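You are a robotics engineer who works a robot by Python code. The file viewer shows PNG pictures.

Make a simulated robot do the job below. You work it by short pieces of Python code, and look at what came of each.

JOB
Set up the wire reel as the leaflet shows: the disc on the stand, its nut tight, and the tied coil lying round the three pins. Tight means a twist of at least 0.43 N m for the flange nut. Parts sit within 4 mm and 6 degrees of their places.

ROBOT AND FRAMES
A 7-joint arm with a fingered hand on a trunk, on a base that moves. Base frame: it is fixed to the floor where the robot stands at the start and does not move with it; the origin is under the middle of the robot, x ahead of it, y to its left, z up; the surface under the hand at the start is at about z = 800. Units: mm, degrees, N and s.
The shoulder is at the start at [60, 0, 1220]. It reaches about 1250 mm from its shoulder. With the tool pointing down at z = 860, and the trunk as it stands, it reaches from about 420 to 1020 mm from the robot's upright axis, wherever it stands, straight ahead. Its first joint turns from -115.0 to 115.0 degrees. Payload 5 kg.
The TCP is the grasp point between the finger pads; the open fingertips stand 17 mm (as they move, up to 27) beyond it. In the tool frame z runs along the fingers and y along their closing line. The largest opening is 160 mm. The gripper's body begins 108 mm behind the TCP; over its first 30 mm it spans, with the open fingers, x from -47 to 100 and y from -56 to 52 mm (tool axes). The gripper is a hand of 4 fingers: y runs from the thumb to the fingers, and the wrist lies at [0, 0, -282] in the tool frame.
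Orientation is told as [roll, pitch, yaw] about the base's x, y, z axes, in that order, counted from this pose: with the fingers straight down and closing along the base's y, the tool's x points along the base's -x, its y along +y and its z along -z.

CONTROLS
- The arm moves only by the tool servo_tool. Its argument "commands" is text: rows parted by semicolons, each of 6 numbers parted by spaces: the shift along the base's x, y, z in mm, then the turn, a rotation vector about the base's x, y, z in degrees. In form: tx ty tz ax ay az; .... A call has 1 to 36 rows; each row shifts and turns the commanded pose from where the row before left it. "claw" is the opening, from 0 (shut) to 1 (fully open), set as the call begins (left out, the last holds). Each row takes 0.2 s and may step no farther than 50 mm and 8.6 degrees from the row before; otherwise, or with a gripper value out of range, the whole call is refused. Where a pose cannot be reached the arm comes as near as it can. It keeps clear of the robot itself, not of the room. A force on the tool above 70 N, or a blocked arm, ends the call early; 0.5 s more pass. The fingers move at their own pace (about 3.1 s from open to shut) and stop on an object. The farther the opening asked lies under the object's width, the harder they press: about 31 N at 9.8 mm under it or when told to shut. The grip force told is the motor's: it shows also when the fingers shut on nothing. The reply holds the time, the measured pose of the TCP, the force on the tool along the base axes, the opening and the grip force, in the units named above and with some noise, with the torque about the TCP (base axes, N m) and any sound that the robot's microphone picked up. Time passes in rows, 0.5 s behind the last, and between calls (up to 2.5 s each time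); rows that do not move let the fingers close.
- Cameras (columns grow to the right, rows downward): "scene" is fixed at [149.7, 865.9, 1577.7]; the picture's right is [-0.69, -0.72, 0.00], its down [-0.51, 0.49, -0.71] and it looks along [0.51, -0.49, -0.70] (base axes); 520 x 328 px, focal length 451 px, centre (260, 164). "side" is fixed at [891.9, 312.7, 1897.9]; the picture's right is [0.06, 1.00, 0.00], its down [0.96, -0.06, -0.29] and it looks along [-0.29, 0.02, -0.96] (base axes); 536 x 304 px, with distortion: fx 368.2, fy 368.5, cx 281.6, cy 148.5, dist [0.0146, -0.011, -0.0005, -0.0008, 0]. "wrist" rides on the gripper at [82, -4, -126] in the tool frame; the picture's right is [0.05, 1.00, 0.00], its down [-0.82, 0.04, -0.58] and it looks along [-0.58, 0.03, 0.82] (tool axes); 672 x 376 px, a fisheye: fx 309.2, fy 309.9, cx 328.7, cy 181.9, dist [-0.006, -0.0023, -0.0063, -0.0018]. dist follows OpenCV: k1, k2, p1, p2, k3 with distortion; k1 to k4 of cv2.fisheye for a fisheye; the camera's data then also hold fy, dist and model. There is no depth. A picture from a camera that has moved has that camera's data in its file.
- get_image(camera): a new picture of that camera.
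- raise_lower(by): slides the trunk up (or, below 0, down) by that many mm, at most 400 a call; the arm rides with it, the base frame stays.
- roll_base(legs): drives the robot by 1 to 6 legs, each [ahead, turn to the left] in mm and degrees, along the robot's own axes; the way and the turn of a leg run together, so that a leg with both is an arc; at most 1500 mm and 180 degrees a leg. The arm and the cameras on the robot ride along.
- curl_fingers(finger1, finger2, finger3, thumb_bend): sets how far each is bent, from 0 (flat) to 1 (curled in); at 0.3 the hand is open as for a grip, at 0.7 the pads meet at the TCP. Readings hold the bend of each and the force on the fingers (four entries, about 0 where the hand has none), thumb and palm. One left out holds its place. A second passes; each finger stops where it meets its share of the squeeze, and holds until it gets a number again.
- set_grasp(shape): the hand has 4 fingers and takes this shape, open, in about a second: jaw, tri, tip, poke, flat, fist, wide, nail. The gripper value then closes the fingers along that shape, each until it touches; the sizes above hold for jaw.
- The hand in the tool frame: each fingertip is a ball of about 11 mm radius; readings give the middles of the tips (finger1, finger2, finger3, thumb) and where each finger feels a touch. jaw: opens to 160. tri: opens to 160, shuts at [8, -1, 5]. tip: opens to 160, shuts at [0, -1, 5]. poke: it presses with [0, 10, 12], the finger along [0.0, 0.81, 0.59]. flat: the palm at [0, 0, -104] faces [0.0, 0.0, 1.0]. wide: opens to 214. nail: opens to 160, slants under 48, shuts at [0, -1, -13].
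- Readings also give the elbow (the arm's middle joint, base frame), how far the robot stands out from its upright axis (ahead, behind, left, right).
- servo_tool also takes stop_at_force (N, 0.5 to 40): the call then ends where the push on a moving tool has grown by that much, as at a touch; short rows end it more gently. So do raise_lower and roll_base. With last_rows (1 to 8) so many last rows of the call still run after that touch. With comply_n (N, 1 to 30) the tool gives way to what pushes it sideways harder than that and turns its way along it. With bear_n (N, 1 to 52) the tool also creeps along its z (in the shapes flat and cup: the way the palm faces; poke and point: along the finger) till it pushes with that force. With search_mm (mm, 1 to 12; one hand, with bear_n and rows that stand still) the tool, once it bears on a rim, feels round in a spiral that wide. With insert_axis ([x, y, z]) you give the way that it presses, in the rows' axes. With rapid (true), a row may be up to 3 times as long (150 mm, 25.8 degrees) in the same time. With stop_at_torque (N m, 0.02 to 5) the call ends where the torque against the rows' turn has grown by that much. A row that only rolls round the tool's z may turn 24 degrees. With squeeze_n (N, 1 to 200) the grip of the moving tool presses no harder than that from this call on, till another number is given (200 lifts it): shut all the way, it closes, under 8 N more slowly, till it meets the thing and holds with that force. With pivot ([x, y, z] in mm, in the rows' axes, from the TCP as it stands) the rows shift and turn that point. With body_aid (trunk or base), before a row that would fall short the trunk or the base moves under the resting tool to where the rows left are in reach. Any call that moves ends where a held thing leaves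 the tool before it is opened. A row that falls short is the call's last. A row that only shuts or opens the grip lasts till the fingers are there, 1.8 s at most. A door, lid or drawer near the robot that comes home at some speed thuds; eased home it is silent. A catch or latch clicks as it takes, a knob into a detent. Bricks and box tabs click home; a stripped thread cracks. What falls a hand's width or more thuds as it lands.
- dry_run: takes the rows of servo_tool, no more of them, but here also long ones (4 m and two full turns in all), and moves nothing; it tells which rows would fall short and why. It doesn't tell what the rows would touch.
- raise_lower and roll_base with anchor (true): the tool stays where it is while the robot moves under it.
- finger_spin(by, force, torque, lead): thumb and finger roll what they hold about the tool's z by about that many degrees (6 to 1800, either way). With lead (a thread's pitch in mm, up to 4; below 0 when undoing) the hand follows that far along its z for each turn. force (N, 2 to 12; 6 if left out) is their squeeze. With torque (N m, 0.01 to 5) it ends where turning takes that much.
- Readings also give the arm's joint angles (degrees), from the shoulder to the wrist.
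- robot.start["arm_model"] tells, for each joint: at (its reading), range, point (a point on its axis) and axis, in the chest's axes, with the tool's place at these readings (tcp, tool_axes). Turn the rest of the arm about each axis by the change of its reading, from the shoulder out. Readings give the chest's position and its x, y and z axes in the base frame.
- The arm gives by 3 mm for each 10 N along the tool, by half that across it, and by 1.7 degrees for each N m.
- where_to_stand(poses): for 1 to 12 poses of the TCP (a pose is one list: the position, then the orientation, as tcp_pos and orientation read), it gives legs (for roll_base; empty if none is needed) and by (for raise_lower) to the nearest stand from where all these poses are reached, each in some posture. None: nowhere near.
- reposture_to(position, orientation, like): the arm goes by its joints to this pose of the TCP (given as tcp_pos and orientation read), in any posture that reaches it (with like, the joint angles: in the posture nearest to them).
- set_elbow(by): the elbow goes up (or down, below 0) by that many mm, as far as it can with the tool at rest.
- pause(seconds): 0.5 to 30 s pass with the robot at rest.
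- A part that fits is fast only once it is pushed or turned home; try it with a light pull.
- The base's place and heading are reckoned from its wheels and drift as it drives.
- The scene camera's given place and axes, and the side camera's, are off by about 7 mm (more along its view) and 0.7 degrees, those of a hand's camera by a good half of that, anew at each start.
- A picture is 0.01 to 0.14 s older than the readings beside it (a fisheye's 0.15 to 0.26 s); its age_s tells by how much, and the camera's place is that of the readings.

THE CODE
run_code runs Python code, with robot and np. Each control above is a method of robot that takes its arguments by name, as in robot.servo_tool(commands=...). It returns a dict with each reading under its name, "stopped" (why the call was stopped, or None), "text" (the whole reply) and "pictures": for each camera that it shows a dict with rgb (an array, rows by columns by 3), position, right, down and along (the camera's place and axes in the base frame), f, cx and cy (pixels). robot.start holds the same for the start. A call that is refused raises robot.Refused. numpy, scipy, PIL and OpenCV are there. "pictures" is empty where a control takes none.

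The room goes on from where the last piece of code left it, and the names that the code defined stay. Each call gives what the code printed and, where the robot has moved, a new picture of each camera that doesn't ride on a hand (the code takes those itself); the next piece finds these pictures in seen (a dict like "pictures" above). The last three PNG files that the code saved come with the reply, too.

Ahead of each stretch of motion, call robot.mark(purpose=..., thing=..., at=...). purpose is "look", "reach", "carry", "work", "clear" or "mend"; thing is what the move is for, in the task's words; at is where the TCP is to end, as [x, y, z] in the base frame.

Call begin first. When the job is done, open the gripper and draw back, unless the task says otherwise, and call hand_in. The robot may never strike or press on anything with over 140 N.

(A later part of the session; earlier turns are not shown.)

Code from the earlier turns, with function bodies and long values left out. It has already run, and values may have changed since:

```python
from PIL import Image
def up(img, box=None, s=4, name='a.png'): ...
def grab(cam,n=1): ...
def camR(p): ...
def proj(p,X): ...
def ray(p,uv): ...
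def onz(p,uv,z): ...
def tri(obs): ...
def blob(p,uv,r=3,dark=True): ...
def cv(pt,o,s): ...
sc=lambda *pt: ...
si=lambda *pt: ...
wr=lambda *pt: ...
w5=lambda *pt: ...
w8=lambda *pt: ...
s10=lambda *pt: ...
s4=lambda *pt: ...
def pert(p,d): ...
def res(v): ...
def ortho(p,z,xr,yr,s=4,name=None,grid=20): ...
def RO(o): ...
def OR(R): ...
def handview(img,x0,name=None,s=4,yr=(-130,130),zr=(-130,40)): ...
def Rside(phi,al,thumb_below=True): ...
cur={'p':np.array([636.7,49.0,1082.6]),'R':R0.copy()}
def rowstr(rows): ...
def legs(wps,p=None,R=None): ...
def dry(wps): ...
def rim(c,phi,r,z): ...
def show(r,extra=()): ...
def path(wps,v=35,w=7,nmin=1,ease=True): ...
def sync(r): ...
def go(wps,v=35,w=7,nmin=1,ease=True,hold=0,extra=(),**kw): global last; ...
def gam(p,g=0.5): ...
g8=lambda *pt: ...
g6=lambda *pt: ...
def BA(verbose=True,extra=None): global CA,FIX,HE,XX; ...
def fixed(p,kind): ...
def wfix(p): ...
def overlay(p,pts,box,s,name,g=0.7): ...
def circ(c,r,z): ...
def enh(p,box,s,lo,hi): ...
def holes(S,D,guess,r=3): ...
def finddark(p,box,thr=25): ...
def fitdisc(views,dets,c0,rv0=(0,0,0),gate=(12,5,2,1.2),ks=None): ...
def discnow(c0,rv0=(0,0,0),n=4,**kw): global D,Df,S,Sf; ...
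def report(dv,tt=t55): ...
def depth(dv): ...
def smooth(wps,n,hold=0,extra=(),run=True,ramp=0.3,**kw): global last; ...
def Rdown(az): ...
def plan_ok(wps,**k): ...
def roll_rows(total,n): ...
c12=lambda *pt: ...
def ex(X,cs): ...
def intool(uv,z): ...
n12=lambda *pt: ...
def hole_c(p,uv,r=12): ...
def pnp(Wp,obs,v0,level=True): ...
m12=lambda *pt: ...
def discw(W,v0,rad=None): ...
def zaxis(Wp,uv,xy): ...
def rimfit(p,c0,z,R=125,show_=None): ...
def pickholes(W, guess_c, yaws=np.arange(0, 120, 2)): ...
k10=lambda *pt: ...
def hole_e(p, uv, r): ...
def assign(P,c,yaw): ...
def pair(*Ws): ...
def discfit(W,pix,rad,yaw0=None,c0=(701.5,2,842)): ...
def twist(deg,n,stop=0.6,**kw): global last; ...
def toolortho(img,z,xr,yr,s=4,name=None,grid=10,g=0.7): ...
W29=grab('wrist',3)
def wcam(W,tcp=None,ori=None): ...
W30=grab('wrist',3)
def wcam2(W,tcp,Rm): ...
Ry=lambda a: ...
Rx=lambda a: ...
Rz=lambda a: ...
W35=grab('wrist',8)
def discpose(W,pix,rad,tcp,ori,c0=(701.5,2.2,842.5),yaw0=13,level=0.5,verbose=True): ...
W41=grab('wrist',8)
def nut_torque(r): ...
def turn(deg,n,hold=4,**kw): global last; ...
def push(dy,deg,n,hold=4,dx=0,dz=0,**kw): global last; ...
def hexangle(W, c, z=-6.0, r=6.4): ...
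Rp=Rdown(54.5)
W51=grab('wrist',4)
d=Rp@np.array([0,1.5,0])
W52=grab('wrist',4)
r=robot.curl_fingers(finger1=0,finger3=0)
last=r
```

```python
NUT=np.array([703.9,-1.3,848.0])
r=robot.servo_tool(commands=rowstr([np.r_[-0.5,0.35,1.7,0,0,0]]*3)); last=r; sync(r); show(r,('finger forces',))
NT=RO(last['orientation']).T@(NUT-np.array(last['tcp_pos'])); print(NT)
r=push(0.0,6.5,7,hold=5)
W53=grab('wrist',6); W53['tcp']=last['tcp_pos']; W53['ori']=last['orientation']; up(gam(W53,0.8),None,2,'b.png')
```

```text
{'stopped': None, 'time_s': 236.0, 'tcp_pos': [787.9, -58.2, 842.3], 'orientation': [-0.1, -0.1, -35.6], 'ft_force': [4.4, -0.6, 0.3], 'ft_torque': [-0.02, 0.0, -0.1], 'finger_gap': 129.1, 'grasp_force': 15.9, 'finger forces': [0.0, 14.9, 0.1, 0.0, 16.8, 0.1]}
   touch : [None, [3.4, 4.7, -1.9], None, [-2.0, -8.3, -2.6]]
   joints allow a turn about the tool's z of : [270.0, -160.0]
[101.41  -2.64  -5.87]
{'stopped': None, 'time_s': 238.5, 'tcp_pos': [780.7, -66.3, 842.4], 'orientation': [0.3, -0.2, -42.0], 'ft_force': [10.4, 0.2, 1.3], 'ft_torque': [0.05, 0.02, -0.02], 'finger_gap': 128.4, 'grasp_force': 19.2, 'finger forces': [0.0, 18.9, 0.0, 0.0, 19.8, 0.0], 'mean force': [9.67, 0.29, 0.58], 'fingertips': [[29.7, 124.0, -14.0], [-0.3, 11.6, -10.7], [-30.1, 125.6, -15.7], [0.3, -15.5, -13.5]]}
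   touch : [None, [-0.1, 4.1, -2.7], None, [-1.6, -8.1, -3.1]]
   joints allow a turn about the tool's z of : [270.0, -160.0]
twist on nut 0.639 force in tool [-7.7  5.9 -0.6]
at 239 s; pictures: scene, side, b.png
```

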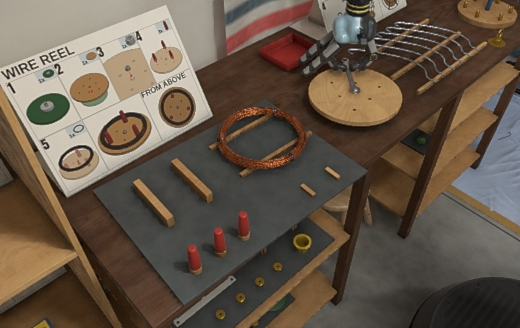

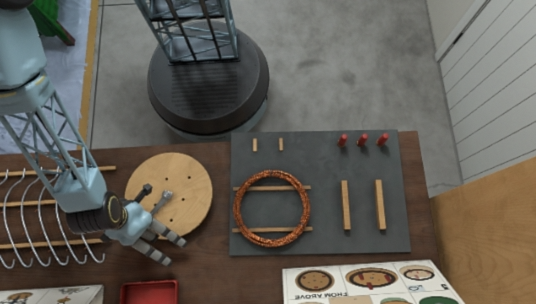

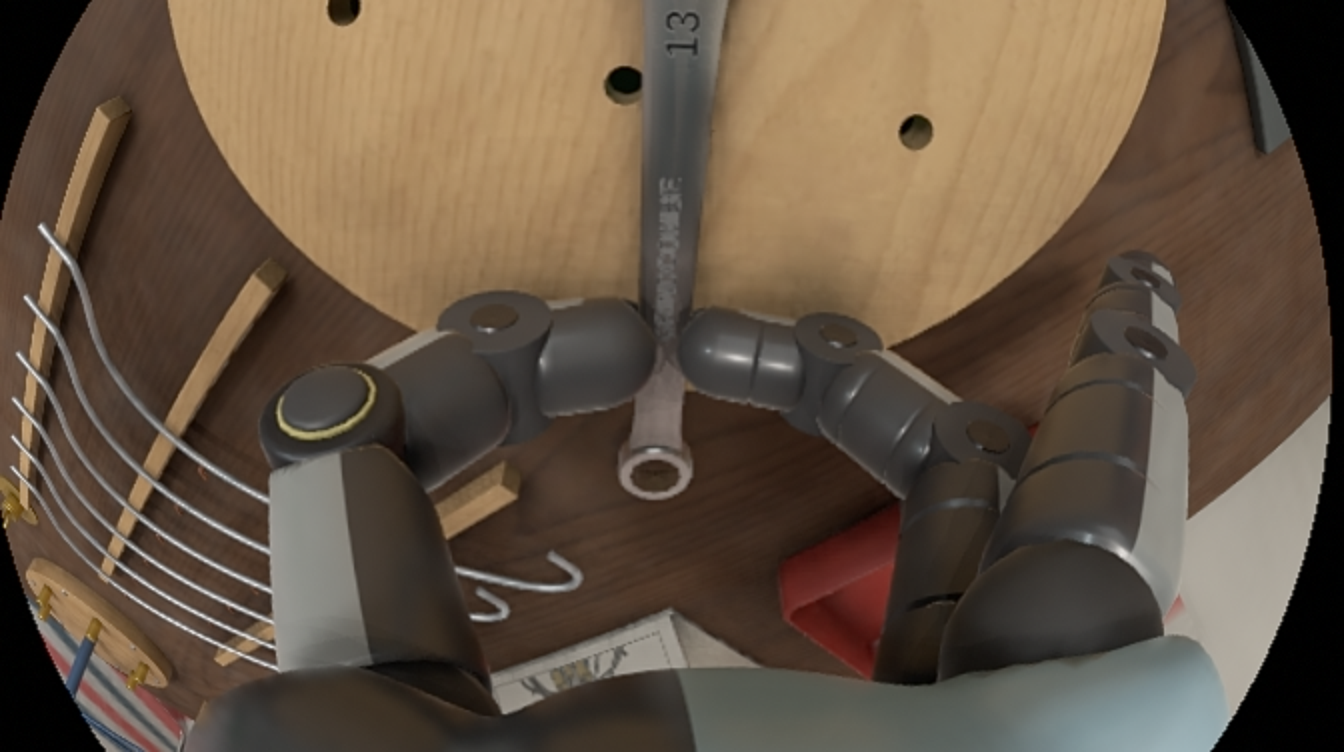

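```python
v53=discpose(W53,[(311.5,42.5),(457.5,66)],[13,14],W53['tcp'],W53['ori'],c0=(703.8,-1,842),yaw0=11,level=3)
C53=wcam2(W53,W53['tcp'],RO(W53['ori']))
rg=onz(C53,[(327.5,237.5)],852.5)[0]; print(rg,np.linalg.norm(rg[:2]-v53[:2]),np.degrees(np.arctan2(rg[1]-v53[1],rg[0]-v53[0])))
toolortho(W53['rgb'],-6,(-70,75),(-40,40),6,'a.png',10,0.8)
```

```text
disc [703.66  -1.06 843.12   0.01   0.12   9.14] ['i_r', 'o_far'] nrim 37 res [ 0.1  0.  -1.2 -0.1] rim rms 0.777056925214782
[815.34 -97.8  852.5 ] 147.7532068054922 -40.89793148173034
at 239 s; pictures: a.png
```

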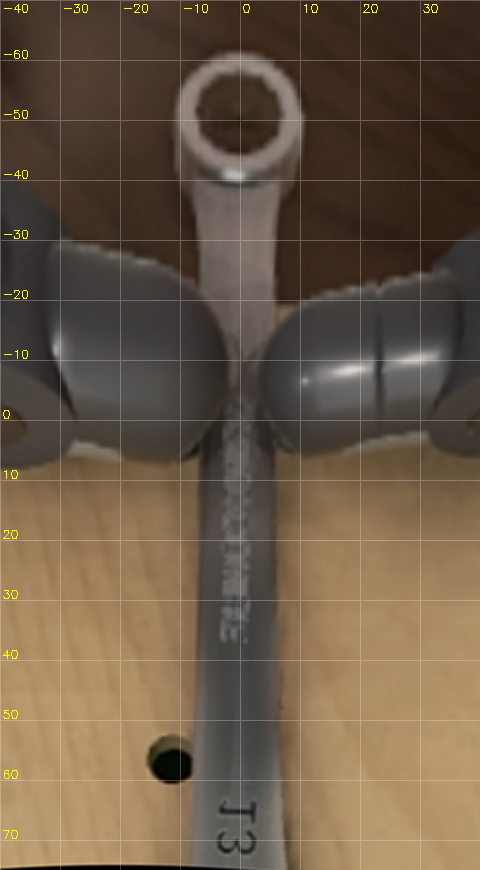

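```python
r=push(0.0,-2.8,3,hold=1,dx=-1.5)
robot.mark(purpose="reach",thing="spanner (neck, to put it back)",at=[730,-20,841])
az=np.radians(-39.3); NUT=np.array([703.7,-1.1,848.0]); Rp=Rdown(90-39.3)
pt=NUT[:2]+32*np.array([np.cos(az),np.sin(az)])+2.0*Rp[:2,1]
rows,pts=path([(np.r_[pt,841.2],Rp)],v=11,w=4); rows=[np.zeros(6)]*2+rows+[np.zeros(6)]*2
r=robot.servo_tool(commands=rowstr(rows),claw=20/160); last=r; cur['p'],cur['R']=pts[-1]; show(r,('finger forces','fingertips'))
W54=grab('wrist',6); W54['tcp']=last['tcp_pos']; W54['ori']=last['orientation']; up(gam(W54,0.8),None,2,'b.png')
toolortho(W54['rgb'],-7,(-10,55),(-25,25),14,'a.png',5,1.0)
```

```text
{'stopped': None, 'time_s': 239.4, 'tcp_pos': [782.3, -62.8, 841.9], 'orientation': [0.1, 0.0, -39.1], 'ft_force': [0.3, 1.5, 0.6], 'ft_torque': [0.03, 0.03, -0.16], 'finger_gap': 128.5, 'grasp_force': 19.4, 'finger forces': [0.0, 17.3, 0.0, 0.0, 21.5, 0.1], 'mean force': None, 'fingertips': [[29.7, 124.0, -14.0], [-0.3, 11.6, -10.7], [-30.1, 125.6, -15.7], [0.6, -16.5, -13.0]]}
   touch : [None, [3.9, 4.2, -2.4], None, [-2.7, -8.0, -3.0]]
   joints allow a turn about the tool's z of : [270.0, -160.0]
twist on nut -0.021 force in tool [ 0.8  1.3 -0.6]
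{'stopped': None, 'time_s': 243.2, 'tcp_pos': [730.4, -19.3, 841.5], 'orientation': [0.0, 0.0, -39.1], 'ft_force': [0.0, -0.6, 0.1], 'ft_torque': [0.0, 0.0, -0.01], 'finger_gap': 20.1, 'grasp_force': 0.0, 'finger forces': [0.0, 0.1, 0.1, 0.0, 0.1, 0.0], 'fingertips': [[30.5, 123.7, -14.3], [0.3, 19.4, -11.4], [-31.0, 124.7, -14.9], [0.6, -23.3, -13.2]]}
   mean force : [0.17, -0.08, -0.2]
   joints allow a turn about the tool's z of : [270.0, -170.0]
at 243 s; pictures: scene, side, b.png, a.png
```

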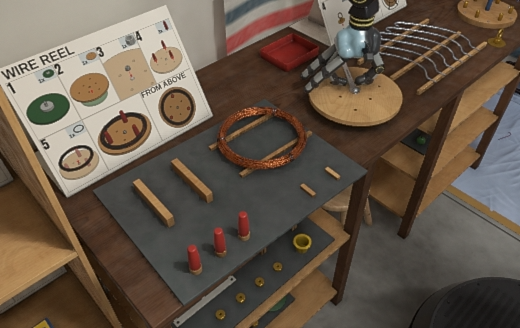

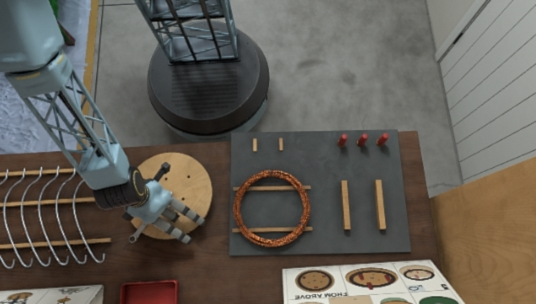

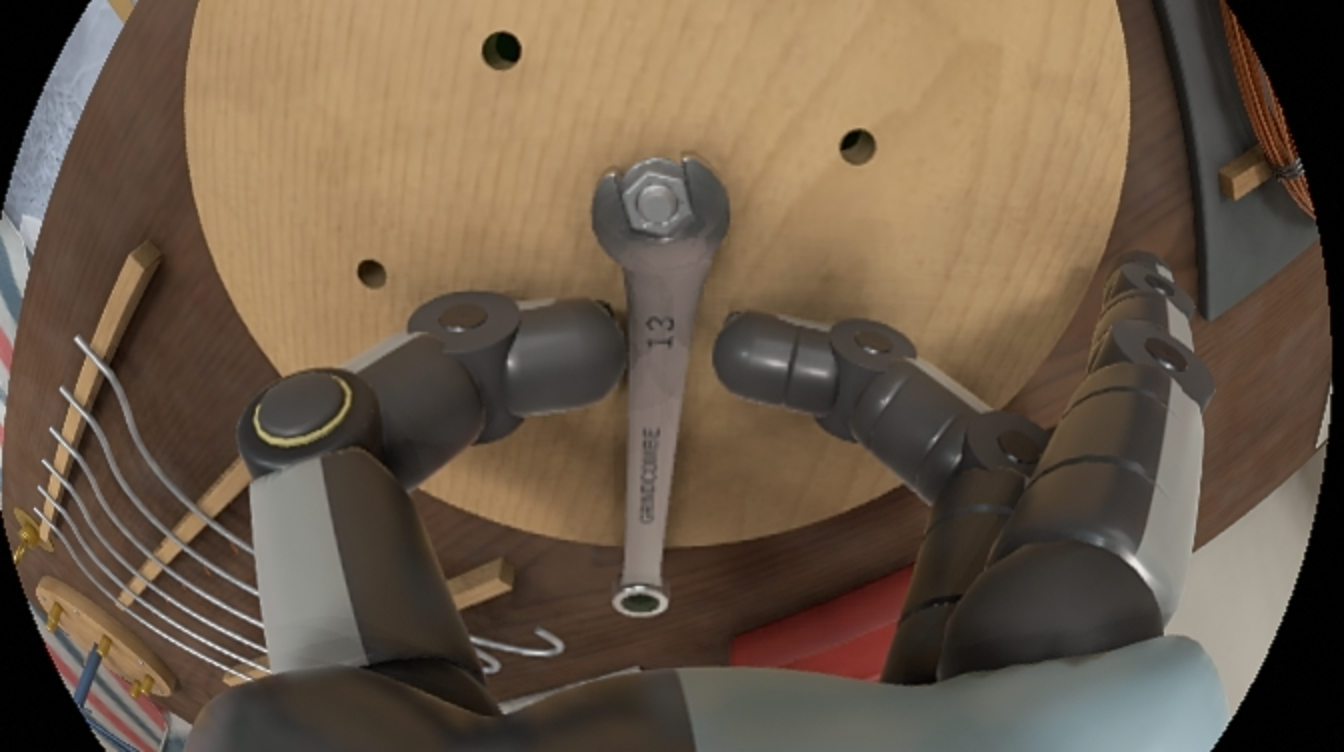

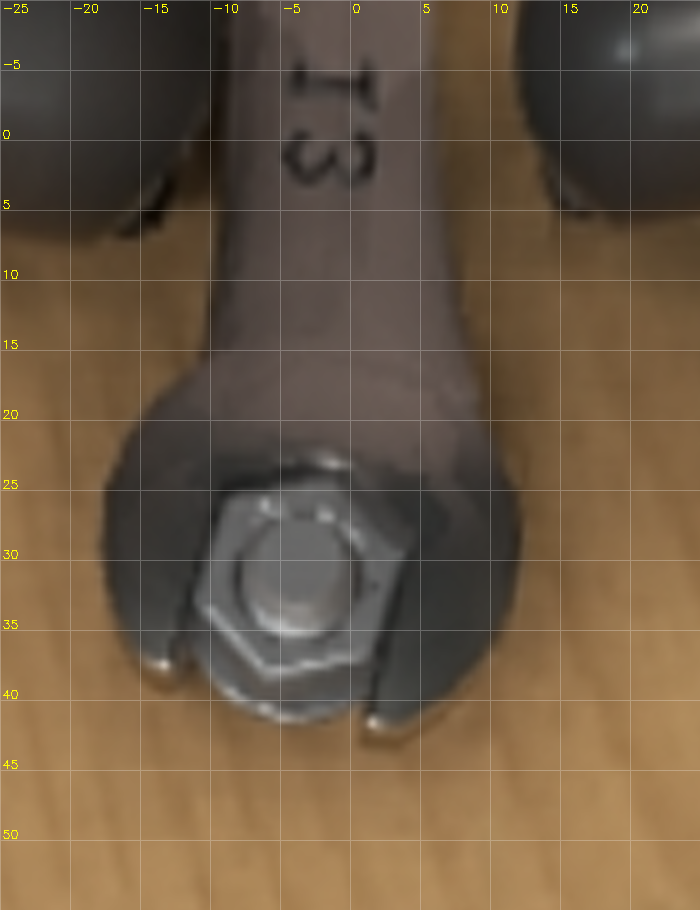

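```python
W54=grab('wrist',12); W54['tcp']=last['tcp_pos']; W54['ori']=last['orientation']
v54=discpose(W54,[(185.5,136.5),(251,25),(428.5,73)],[12,14,14],W54['tcp'],W54['ori'],c0=(703.8,-1,842),yaw0=10,level=3)
for z in (-6.5,-8):
    h,s=hexangle(W54,np.array([31.5,-3.6]),z=z); print(h,s,'nut az',180+W54['ori'][2]-h[2])
h,s=hexangle(W35,np.array([57,-10.4]),z=-1.5); print(h,s,'nut az before',180+W35['ori'][2]-h[2])
h,s=hexangle(W41,np.array([54,-6]),z=-4); print(h,s,'nut az before',180+W41['ori'][2]-h[2])
```

```text
disc [702.93  -1.75 842.52  -0.01   0.4   11.05] ['o_r', 'i_near', 'i_l'] nrim 52 res [ 0.3 -0.2  0.1  0.1 -0.3 -0.1] rim rms 0.18788665831374596
[ 31.19  -3.75 -18.01   6.61] 264.07958984375 nut az 158.90635570962104
[ 31.75  -3.77 -18.     6.54] 266.0685729980469 nut az 158.89954798891017
[ 57.19 -10.37 -13.42   6.35] 233.58279418945312 nut az before 168.02007763259613
[ 54.23  -6.01 -13.36   6.41] 254.78375244140625 nut az before 167.9572869719923
at 243 s; pictures: none, as the robot has not moved
```

```python
Rq=Rp@Rx(-5)
pin0=np.array([0,-2.0,-2.0])
p1=cur['p']+Rp@pin0-Rq@pin0+np.array([0,0,-1.0])
r=go([(p1,Rq)],v=2,w=2.5,ease=False,hold=1,stop_at_force=2.0,extra=('finger forces',))
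r=robot.servo_tool(commands=rowstr([np.zeros(6)]*6),claw=0,squeeze_n=200); last=r; show(r,('finger forces','fingertips','mean force','bend'))
W55=grab('wrist',4); W55['tcp']=last['tcp_pos']; W55['ori']=last['orientation']; up(gam(W55,0.8),None,2,'b.png')
```

```text
{'stopped': "stopped in row 4: the force on the tool changed by as much as was asked; the commanded pose now lies on the row's line, as far along as the tool got", 'time_s': 244.5, 'tcp_pos': [730.5, -20.8, 840.9], 'orientation': [3.6, -0.2, -39.5], 'ft_force': [-0.4, 0.3, 2.7], 'ft_torque': [-0.04, 0.02, -0.01], 'finger_gap': 20.5, 'grasp_force': 0.0, 'finger forces': [0.0, 0.0, 0.0, 0.0, 1.8, 0.1]}
   touch : [None, None, None, [0.7, -22.3, -2.0]]
   joints allow a turn about the tool's z of : [280.0, -170.0]
   stopped in row 4 : the force on the tool changed by as much as was asked; the commanded pose now lies on the row's line, as far along as the tool got
  cmd [730.5 -20.8 840.9] [  3.6  -0.2 -39.5]
{'stopped': None, 'time_s': 246.6, 'tcp_pos': [731.6, -18.7, 841.9], 'orientation': [3.6, -0.2, -39.5], 'ft_force': [0.5, 0.5, 2.4], 'ft_torque': [-0.03, -0.02, 0.0], 'finger_gap': 8.6, 'grasp_force': 5.0, 'finger forces': [0.0, 4.8, 0.1, 0.0, 3.9, 0.0], 'fingertips': [[29.7, 119.2, -10.5], [-0.6, 12.5, -12.1], [-30.4, 120.8, -9.7], [0.6, -16.2, -15.0]], 'mean force': [0.53, -0.12, 2.19], 'bend': [0.06, 0.73, 0.05, 0.58]}
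   touch : [None, [1.0, 6.3, -3.8], None, [0.9, -9.4, -6.9]]
   joints allow a turn about the tool's z of : [280.0, -170.0]
at 247 s; pictures: scene, side, b.png
```

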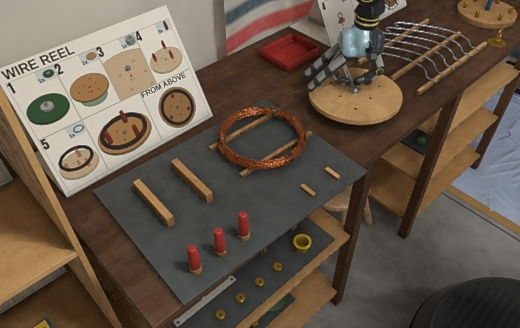

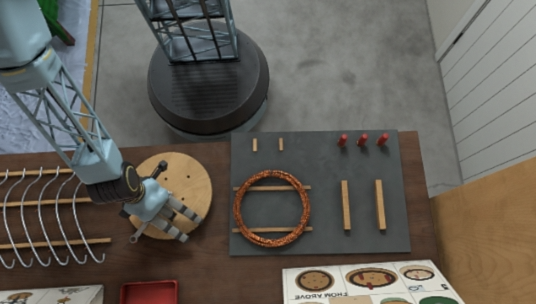

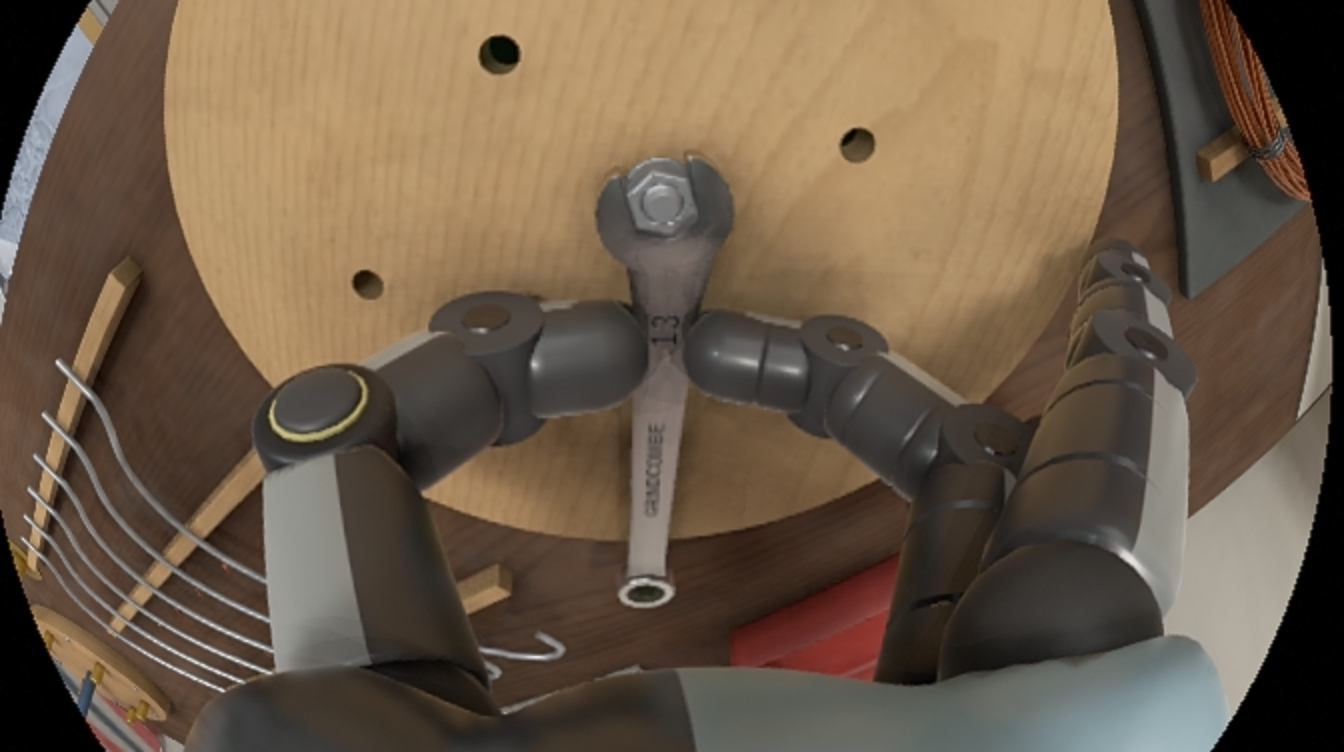

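```python
robot.mark(purpose="carry",thing="spanner (back to its place)",at=[678,457,808])
sync(last); Rl=Rdown(90-39.5); axj=Rl@np.array([np.cos(np.radians(15)),-np.sin(np.radians(15)),0])
rows=[np.r_[0,0,1.2,0,0,0],np.r_[-1.5*axj+[0,0,1.0],0,0,0],np.r_[-3*axj+[0,0,1.0],0,0,0],np.r_[-4*axj+[0,0,1.5],0,0,0],np.r_[-4*axj+[0,0,2],0,0,0],np.r_[-3*axj+[0,0,2.5],0,0,0],np.r_[-1.5*axj+[0,0,2],0,0,0]]+[np.zeros(6)]*3
r=robot.servo_tool(commands=rowstr(rows),stop_at_force=6); last=r; sync(r); show(r,('finger forces','fingertips','mean force','bend'))
W56=grab('wrist',4); W56['tcp']=last['tcp_pos']; W56['ori']=last['orientation']; up(gam(W56,0.8),None,2,'b.png')
```

```text
{'stopped': None, 'time_s': 249.1, 'tcp_pos': [746.5, -26.9, 851.2], 'orientation': [3.6, -0.1, -39.5], 'ft_force': [-0.4, -0.4, -0.6], 'ft_torque': [0.03, 0.01, 0.02], 'finger_gap': 5.6, 'grasp_force': 17.6, 'finger forces': [0.0, 14.3, 0.1, 0.1, 15.6, 0.0], 'fingertips': [[30.6, 107.2, -3.0], [-0.1, 13.0, -10.6], [-30.0, 113.2, -6.3], [-0.1, -16.2, -14.4]], 'mean force': [0.3, -0.07, -0.59], 'bend': [0.16, 0.73, 0.11, 0.59]}
   touch : [None, [1.8, 6.1, -2.3], None, [-2.3, -9.6, -3.8]]
   joints allow a turn about the tool's z of : [280.0, -170.0]
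at 249 s; pictures: scene, side, b.png
```

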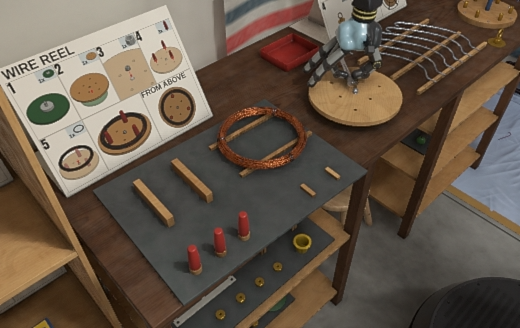

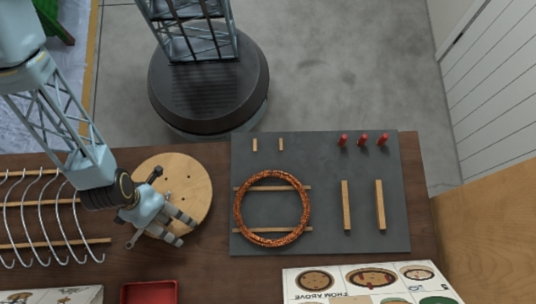

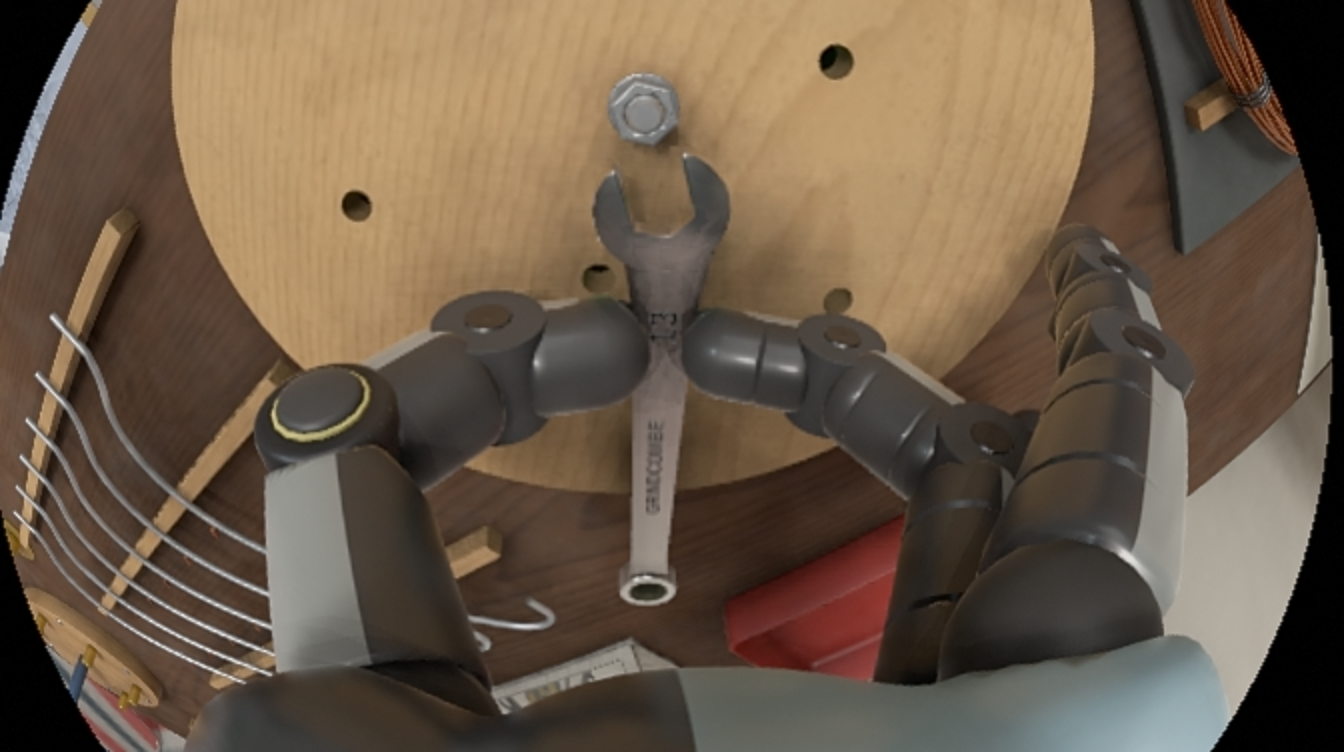

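```python
r=robot.curl_fingers(finger1=0,finger3=0); last=r; show(r,('finger forces',))
RB=Rdown(87.4)@Rx(-2)@Ry(-2.5)
wp=[((748,-15,874),Rdown(53)@Rx(-3.4)),((738,80,888),Rdown(62)@Rx(-3)@Ry(-1)),((688,390,886),Rdown(84)@Rx(-2)@Ry(-2.5)),((678,452,868),RB),((677.5,458,845),RB)]
smooth(wp,24,run=False,hold=2)
r=smooth(wp,24,hold=2,extra=('finger forces','joint angles'))
W57=grab('wrist',4); W57['tcp']=last['tcp_pos']; W57['ori']=last['orientation']; up(gam(W57,0.8),None,2,'a.png')
C57=wcam2(W57,W57['tcp'],RO(W57['ori'])); C57['rgb']=gam(W57,0.7); ortho(C57,811,(600,850),(360,610),3.5,'b.png',10)
```

```text
{'stopped': None, 'time_s': 250.1, 'tcp_pos': [746.5, -26.9, 851.2], 'orientation': [3.6, -0.1, -39.5], 'ft_force': [-0.4, 0.0, -0.9], 'ft_torque': [0.03, -0.01, 0.0], 'finger_gap': 129.2, 'grasp_force': 16.8, 'finger forces': [0.0, 16.4, 0.0, 0.0, 18.0, 0.0]}
   mean force : [-0.11, 0.05, -1.02]
   touch : [None, [1.0, 6.3, -2.2], None, [-1.6, -9.4, -3.8]]
max step (np.float64(29.639861349604747), np.float64(2.5666857555964437)) every row is in reach
{'stopped': None, 'time_s': 255.4, 'tcp_pos': [678.0, 457.8, 846.4], 'orientation': [1.8, -2.9, -2.7], 'ft_force': [0.2, -0.5, -1.3], 'ft_torque': [0.01, 0.08, -0.01], 'finger_gap': 129.8, 'grasp_force': 18.8, 'finger forces': [0.0, 17.5, 0.0, 0.1, 19.8, 0.0], 'joint angles': [-26.6, 56.7, 15.2, 86.6, -22.0, 36.2, -34.9]}
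   mean force : [0.0, 0.49, -0.75]
   touch : [None, [-0.7, 5.5, -1.7], None, [-1.6, -9.5, -2.9]]
   joints allow a turn about the tool's z of : [260.0, -160.0]
  cmd [677.5 458.  845. ] [ 2.   -2.5  -2.69]
at 255 s; pictures: scene, side, a.png, b.png
```

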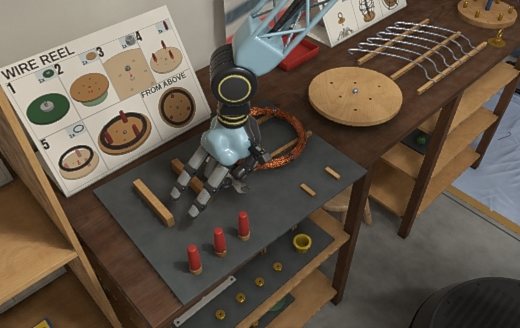

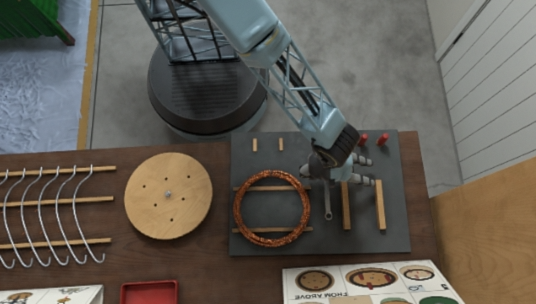

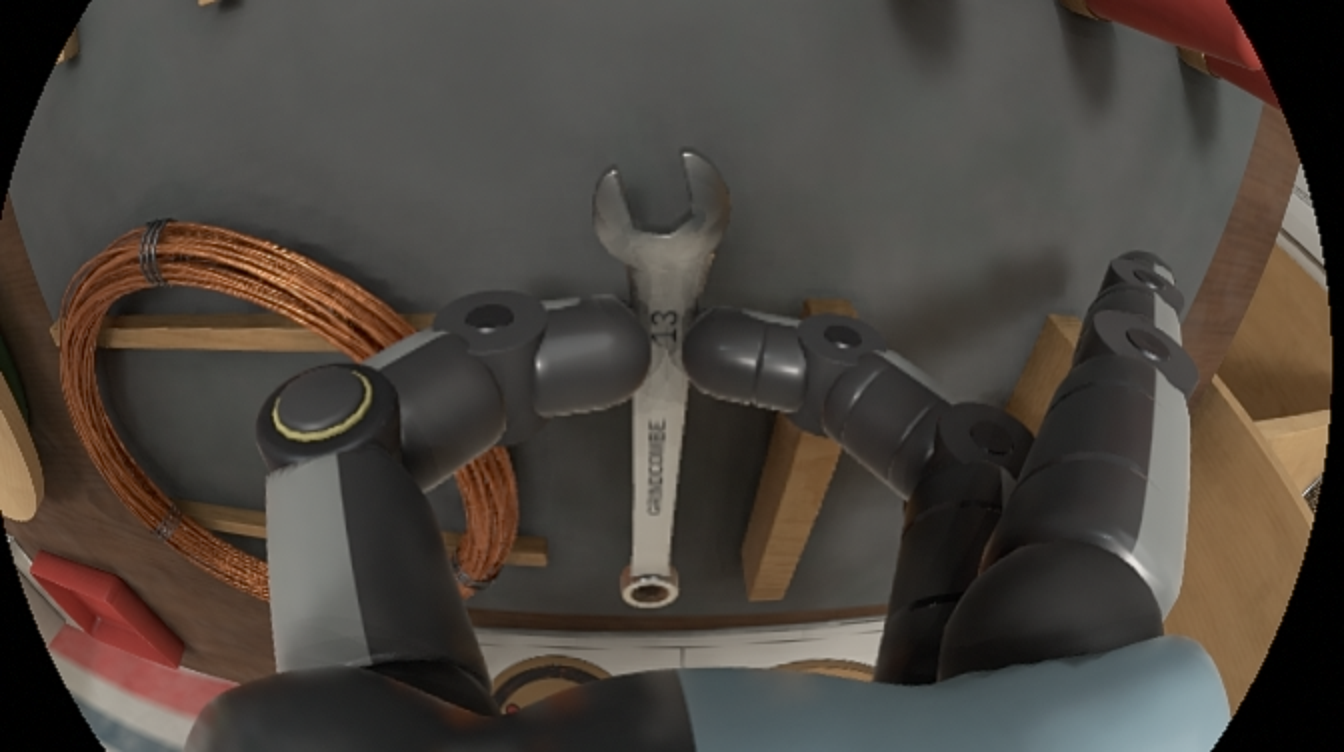

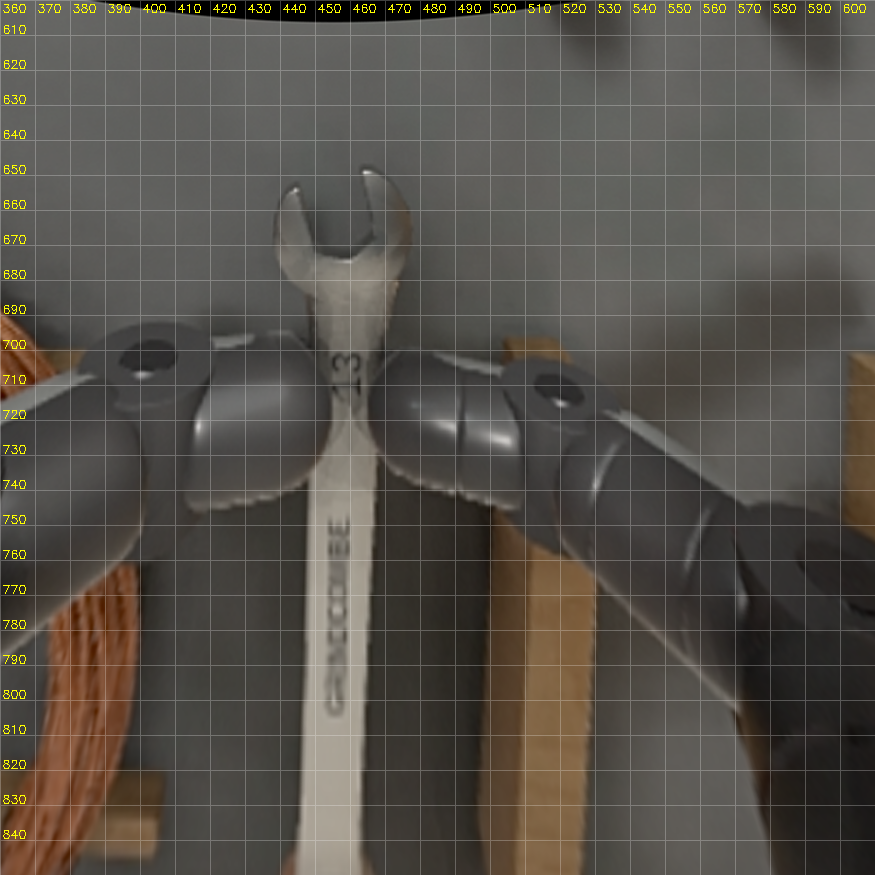

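```python
r=go([((677.5,458,806),RB)],v=6,hold=2,stop_at_force=2.5,extra=('finger forces',))
W58=grab('wrist',3); W58['tcp']=last['tcp_pos']; W58['ori']=last['orientation']; up(gam(W58,0.8),None,2,'a.png')
```

```text
{'stopped': "stopped in row 10: the force on the tool changed by as much as was asked; the commanded pose now lies on the row's line, as far along as the tool got", 'time_s': 258.1, 'tcp_pos': [677.2, 459.5, 810.4], 'orientation': [1.8, -2.9, -2.7], 'ft_force': [0.6, -0.2, 1.3], 'ft_torque': [0.04, -0.01, 0.0], 'finger_gap': 130.0, 'grasp_force': 19.4, 'finger forces': [0.0, 18.1, 0.0, 0.0, 20.1, 0.1]}
   touch : [None, [0.6, 6.0, -2.0], None, [-1.2, -9.1, -4.1]]
   joints allow a turn about the tool's z of : [260.0, -160.0]
   stopped in row 10 : the force on the tool changed by as much as was asked; the commanded pose now lies on the row's line, as far along as the tool got
  cmd [677.2 459.5 810.4] [ 1.8 -2.9 -2.7]
at 258 s; pictures: scene, side, a.png
```

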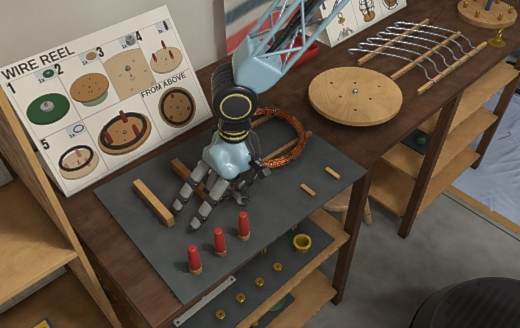

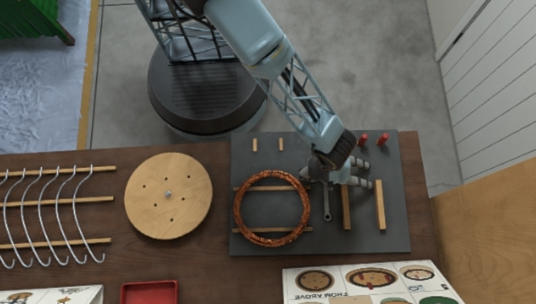

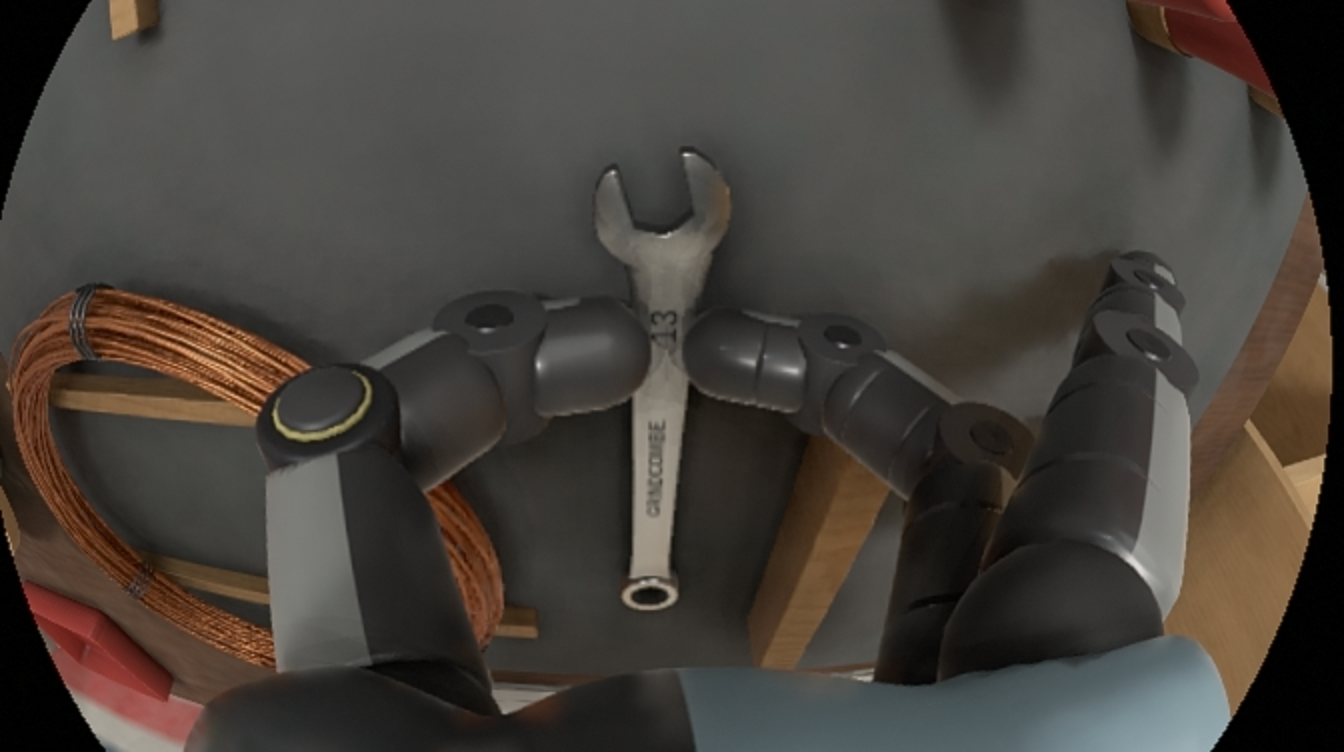

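```python
robot.mark(purpose="clear",thing="spanner",at=[660,470,915])
p0=cur['p'].copy(); Rc=cur['R'].copy()
wp=[((p0[0]-1,p0[1],850),Rc),((670,463,890),Rdown(76)),((650,472,918),Rdown(50))]
pts=smooth(wp,11,run=False); rows=[np.zeros(6)]+legs(pts)
r=robot.servo_tool(commands=rowstr(rows),claw=18/160); last=r; cur['p'],cur['R']=pts[-1]; show(r)
robot.mark(purpose="reach",thing="first red pin",at=[575,510,872])
r=robot.set_grasp(shape='tri'); last=r; show(r,('fingertips',))
W59=grab('wrist',4); W59['tcp']=last['tcp_pos']; W59['ori']=last['orientation']; up(gam(W59,0.8),None,2,'a.png')
S=grab('scene',6); D=grab('side',6); up(gam(S,0.7),(150,150,330,300),6,'b.png')
```

```text
max step (np.float64(21.521386034900555), np.float64(5.298540867884214)) every row is in reach
{'stopped': None, 'time_s': 261.9, 'tcp_pos': [649.5, 473.3, 915.0], 'orientation': [0.3, -0.1, -39.8], 'ft_force': [-0.8, 0.6, -0.3], 'ft_torque': [0.01, 0.0, -0.02], 'finger_gap': 17.6, 'grasp_force': 0.1}
   joints allow a turn about the tool's z of : [220.0, -200.0]
{'stopped': None, 'time_s': 262.8, 'tcp_pos': [649.6, 473.2, 915.3], 'orientation': [0.3, -0.1, -39.7], 'ft_force': [0.0, -0.6, -0.3], 'ft_torque': [0.03, -0.01, 0.02], 'finger_gap': 159.0, 'grasp_force': 0.0, 'fingertips': [[29.9, 91.3, 7.0], [0.6, 86.2, 7.4], [-29.6, 124.7, -14.8], [0.4, -91.1, 4.5]]}
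at 263 s; pictures: scene, side, a.png, b.png
```

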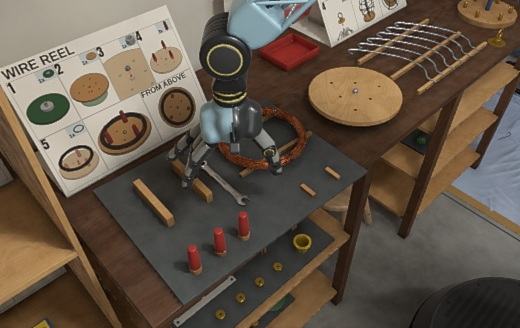

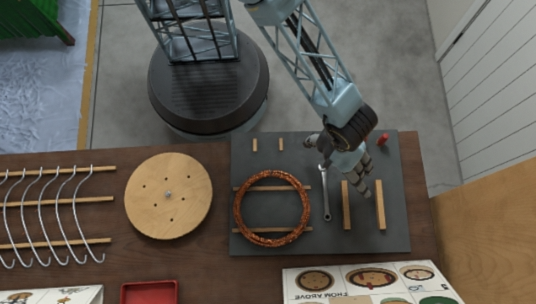

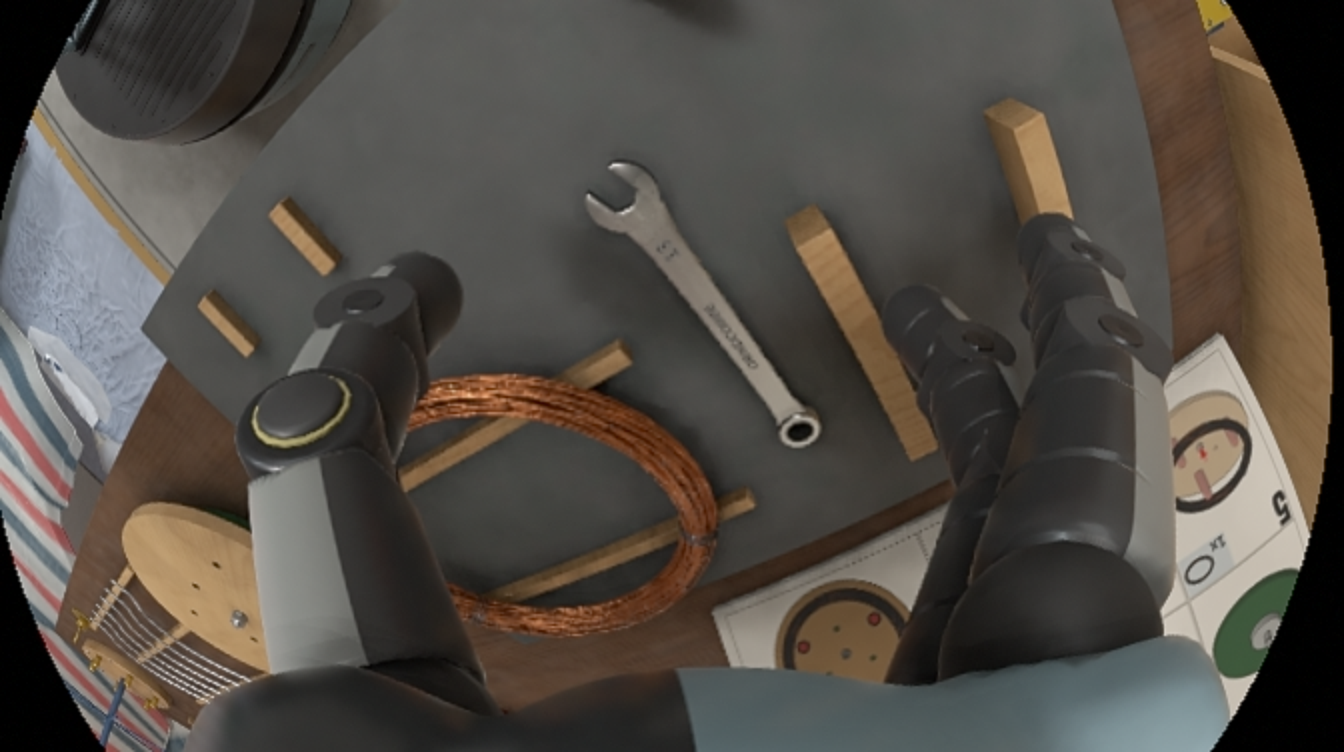

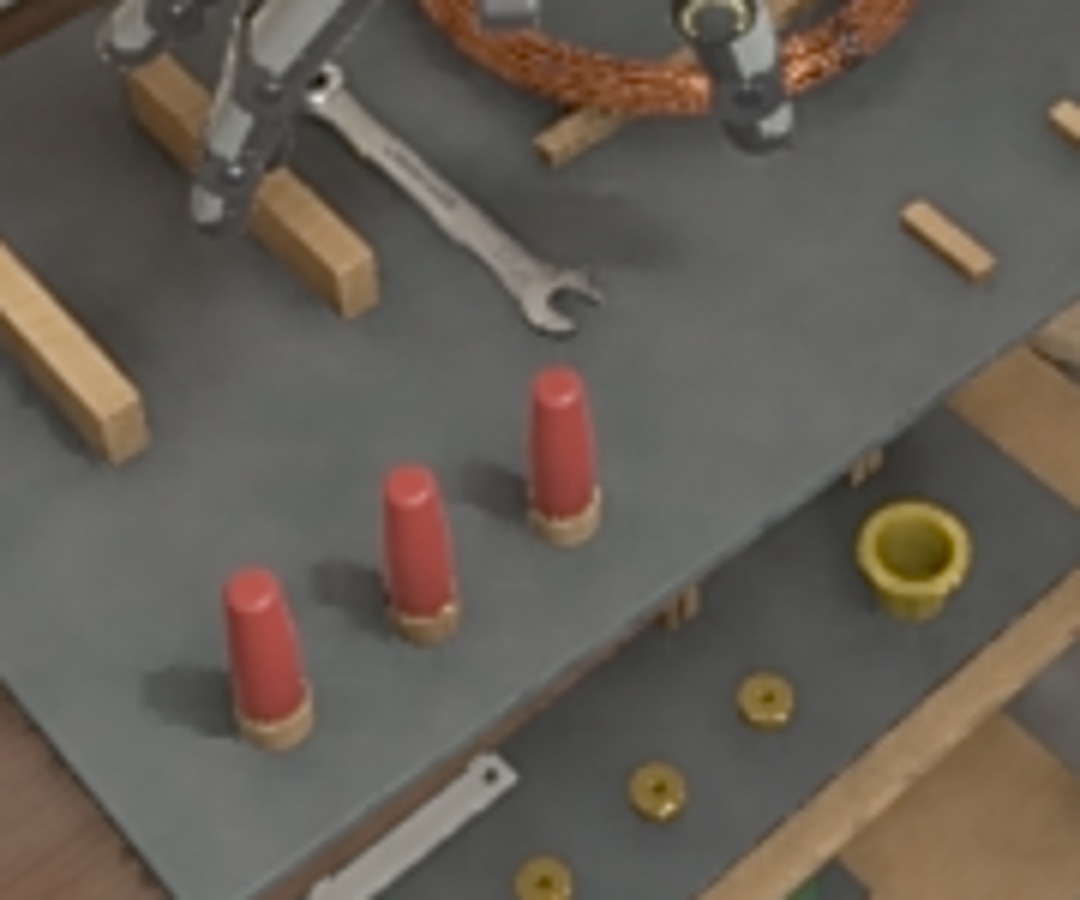

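```python
RP=Rdown(0)
wp=[((600,500,922),Rdown(18)),((576,516,912),RP)]
smooth(wp,12,run=False,hold=3)
r=smooth(wp,12,hold=3,claw=38/160,extra=('fingertips','joint angles'))
W60=grab('wrist',6); W60['tcp']=last['tcp_pos']; W60['ori']=last['orientation']; up(gam(W60,0.8),None,2,'a.png')
```

```text
max step (np.float64(9.684715865970565), np.float64(5.306435960130533)) every row is in reach
{'stopped': None, 'time_s': 265.9, 'tcp_pos': [577.6, 516.1, 911.1], 'orientation': [0.4, 0.0, -90.0], 'ft_force': [-0.3, -0.3, 0.6], 'ft_torque': [-0.01, 0.0, 0.01], 'finger_gap': 36.9, 'grasp_force': 0.0, 'fingertips': [[30.3, 27.3, 5.9], [-0.5, 28.0, 6.0], [-30.1, 124.2, -14.7], [-0.5, -31.7, 4.1]], 'joint angles': [-47.7, 48.3, -3.8, 92.0, 4.1, 39.7, 41.9]}
   mean force : [0.16, 0.2, -0.01]
   joints allow a turn about the tool's z of : [170.0, -260.0]
  cmd [576. 516. 912.] [  0.   0. -90.]
at 266 s; pictures: scene, side, a.png
```

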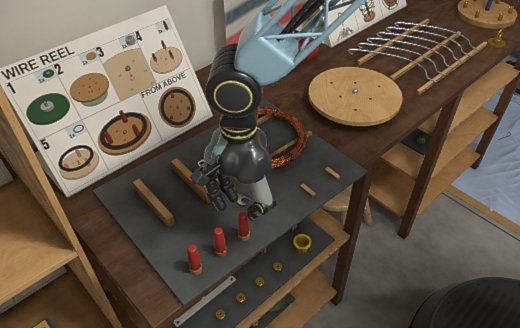

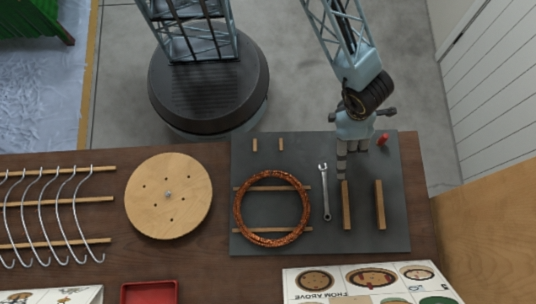

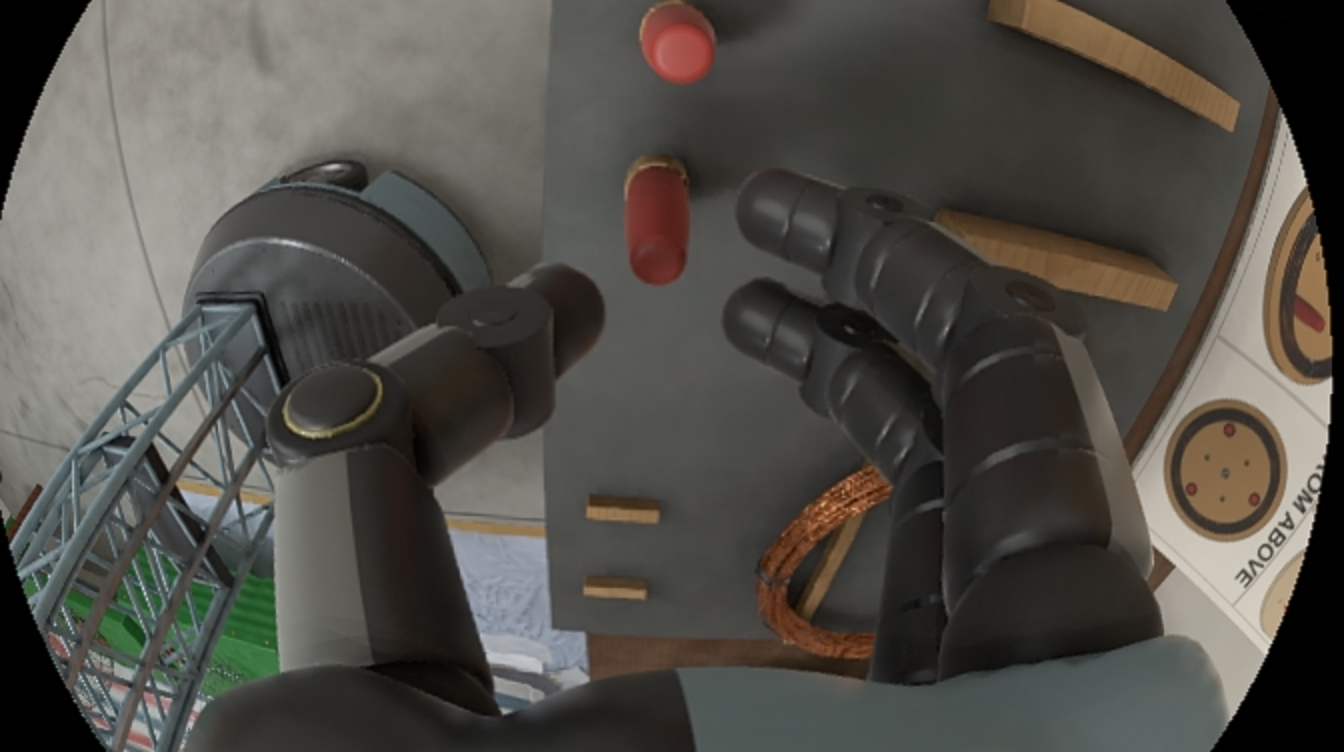

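```python
W60=grab('wrist',10); W60['tcp']=last['tcp_pos']; W60['ori']=last['orientation']
C60=wcam2(W60,W60['tcp'],RO(W60['ori']))
a=np.array(Image.fromarray(gam(W60,0.7)).crop((290,0,380,155)).resize((90*7,155*7),Image.BICUBIC))
b=np.array(Image.fromarray(gam(W57,0.7)).crop((510,0,640,70)).resize((130*5,70*5),Image.BICUBIC))
c=np.array(Image.fromarray(gam(W30,0.7)).crop((510,0,640,70)).resize((130*5,70*5),Image.BICUBIC))
can=np.zeros((1085,630+650,3),np.uint8); can[:,:630]=a; can[:350,630:]=b; can[350:700,630:]=c
d=np.array(Image.fromarray(gam(W29,0.7)).crop((50,230,180,307)).resize((650,385),Image.BICUBIC)); can[700:,630:]=d
Image.fromarray(can).save('a.png')
S=grab('scene',10); up(gam(S,0.8),(125,10,200,90),12,'b.png')
```

```text
at 266 s; pictures: a.png, b.png
```

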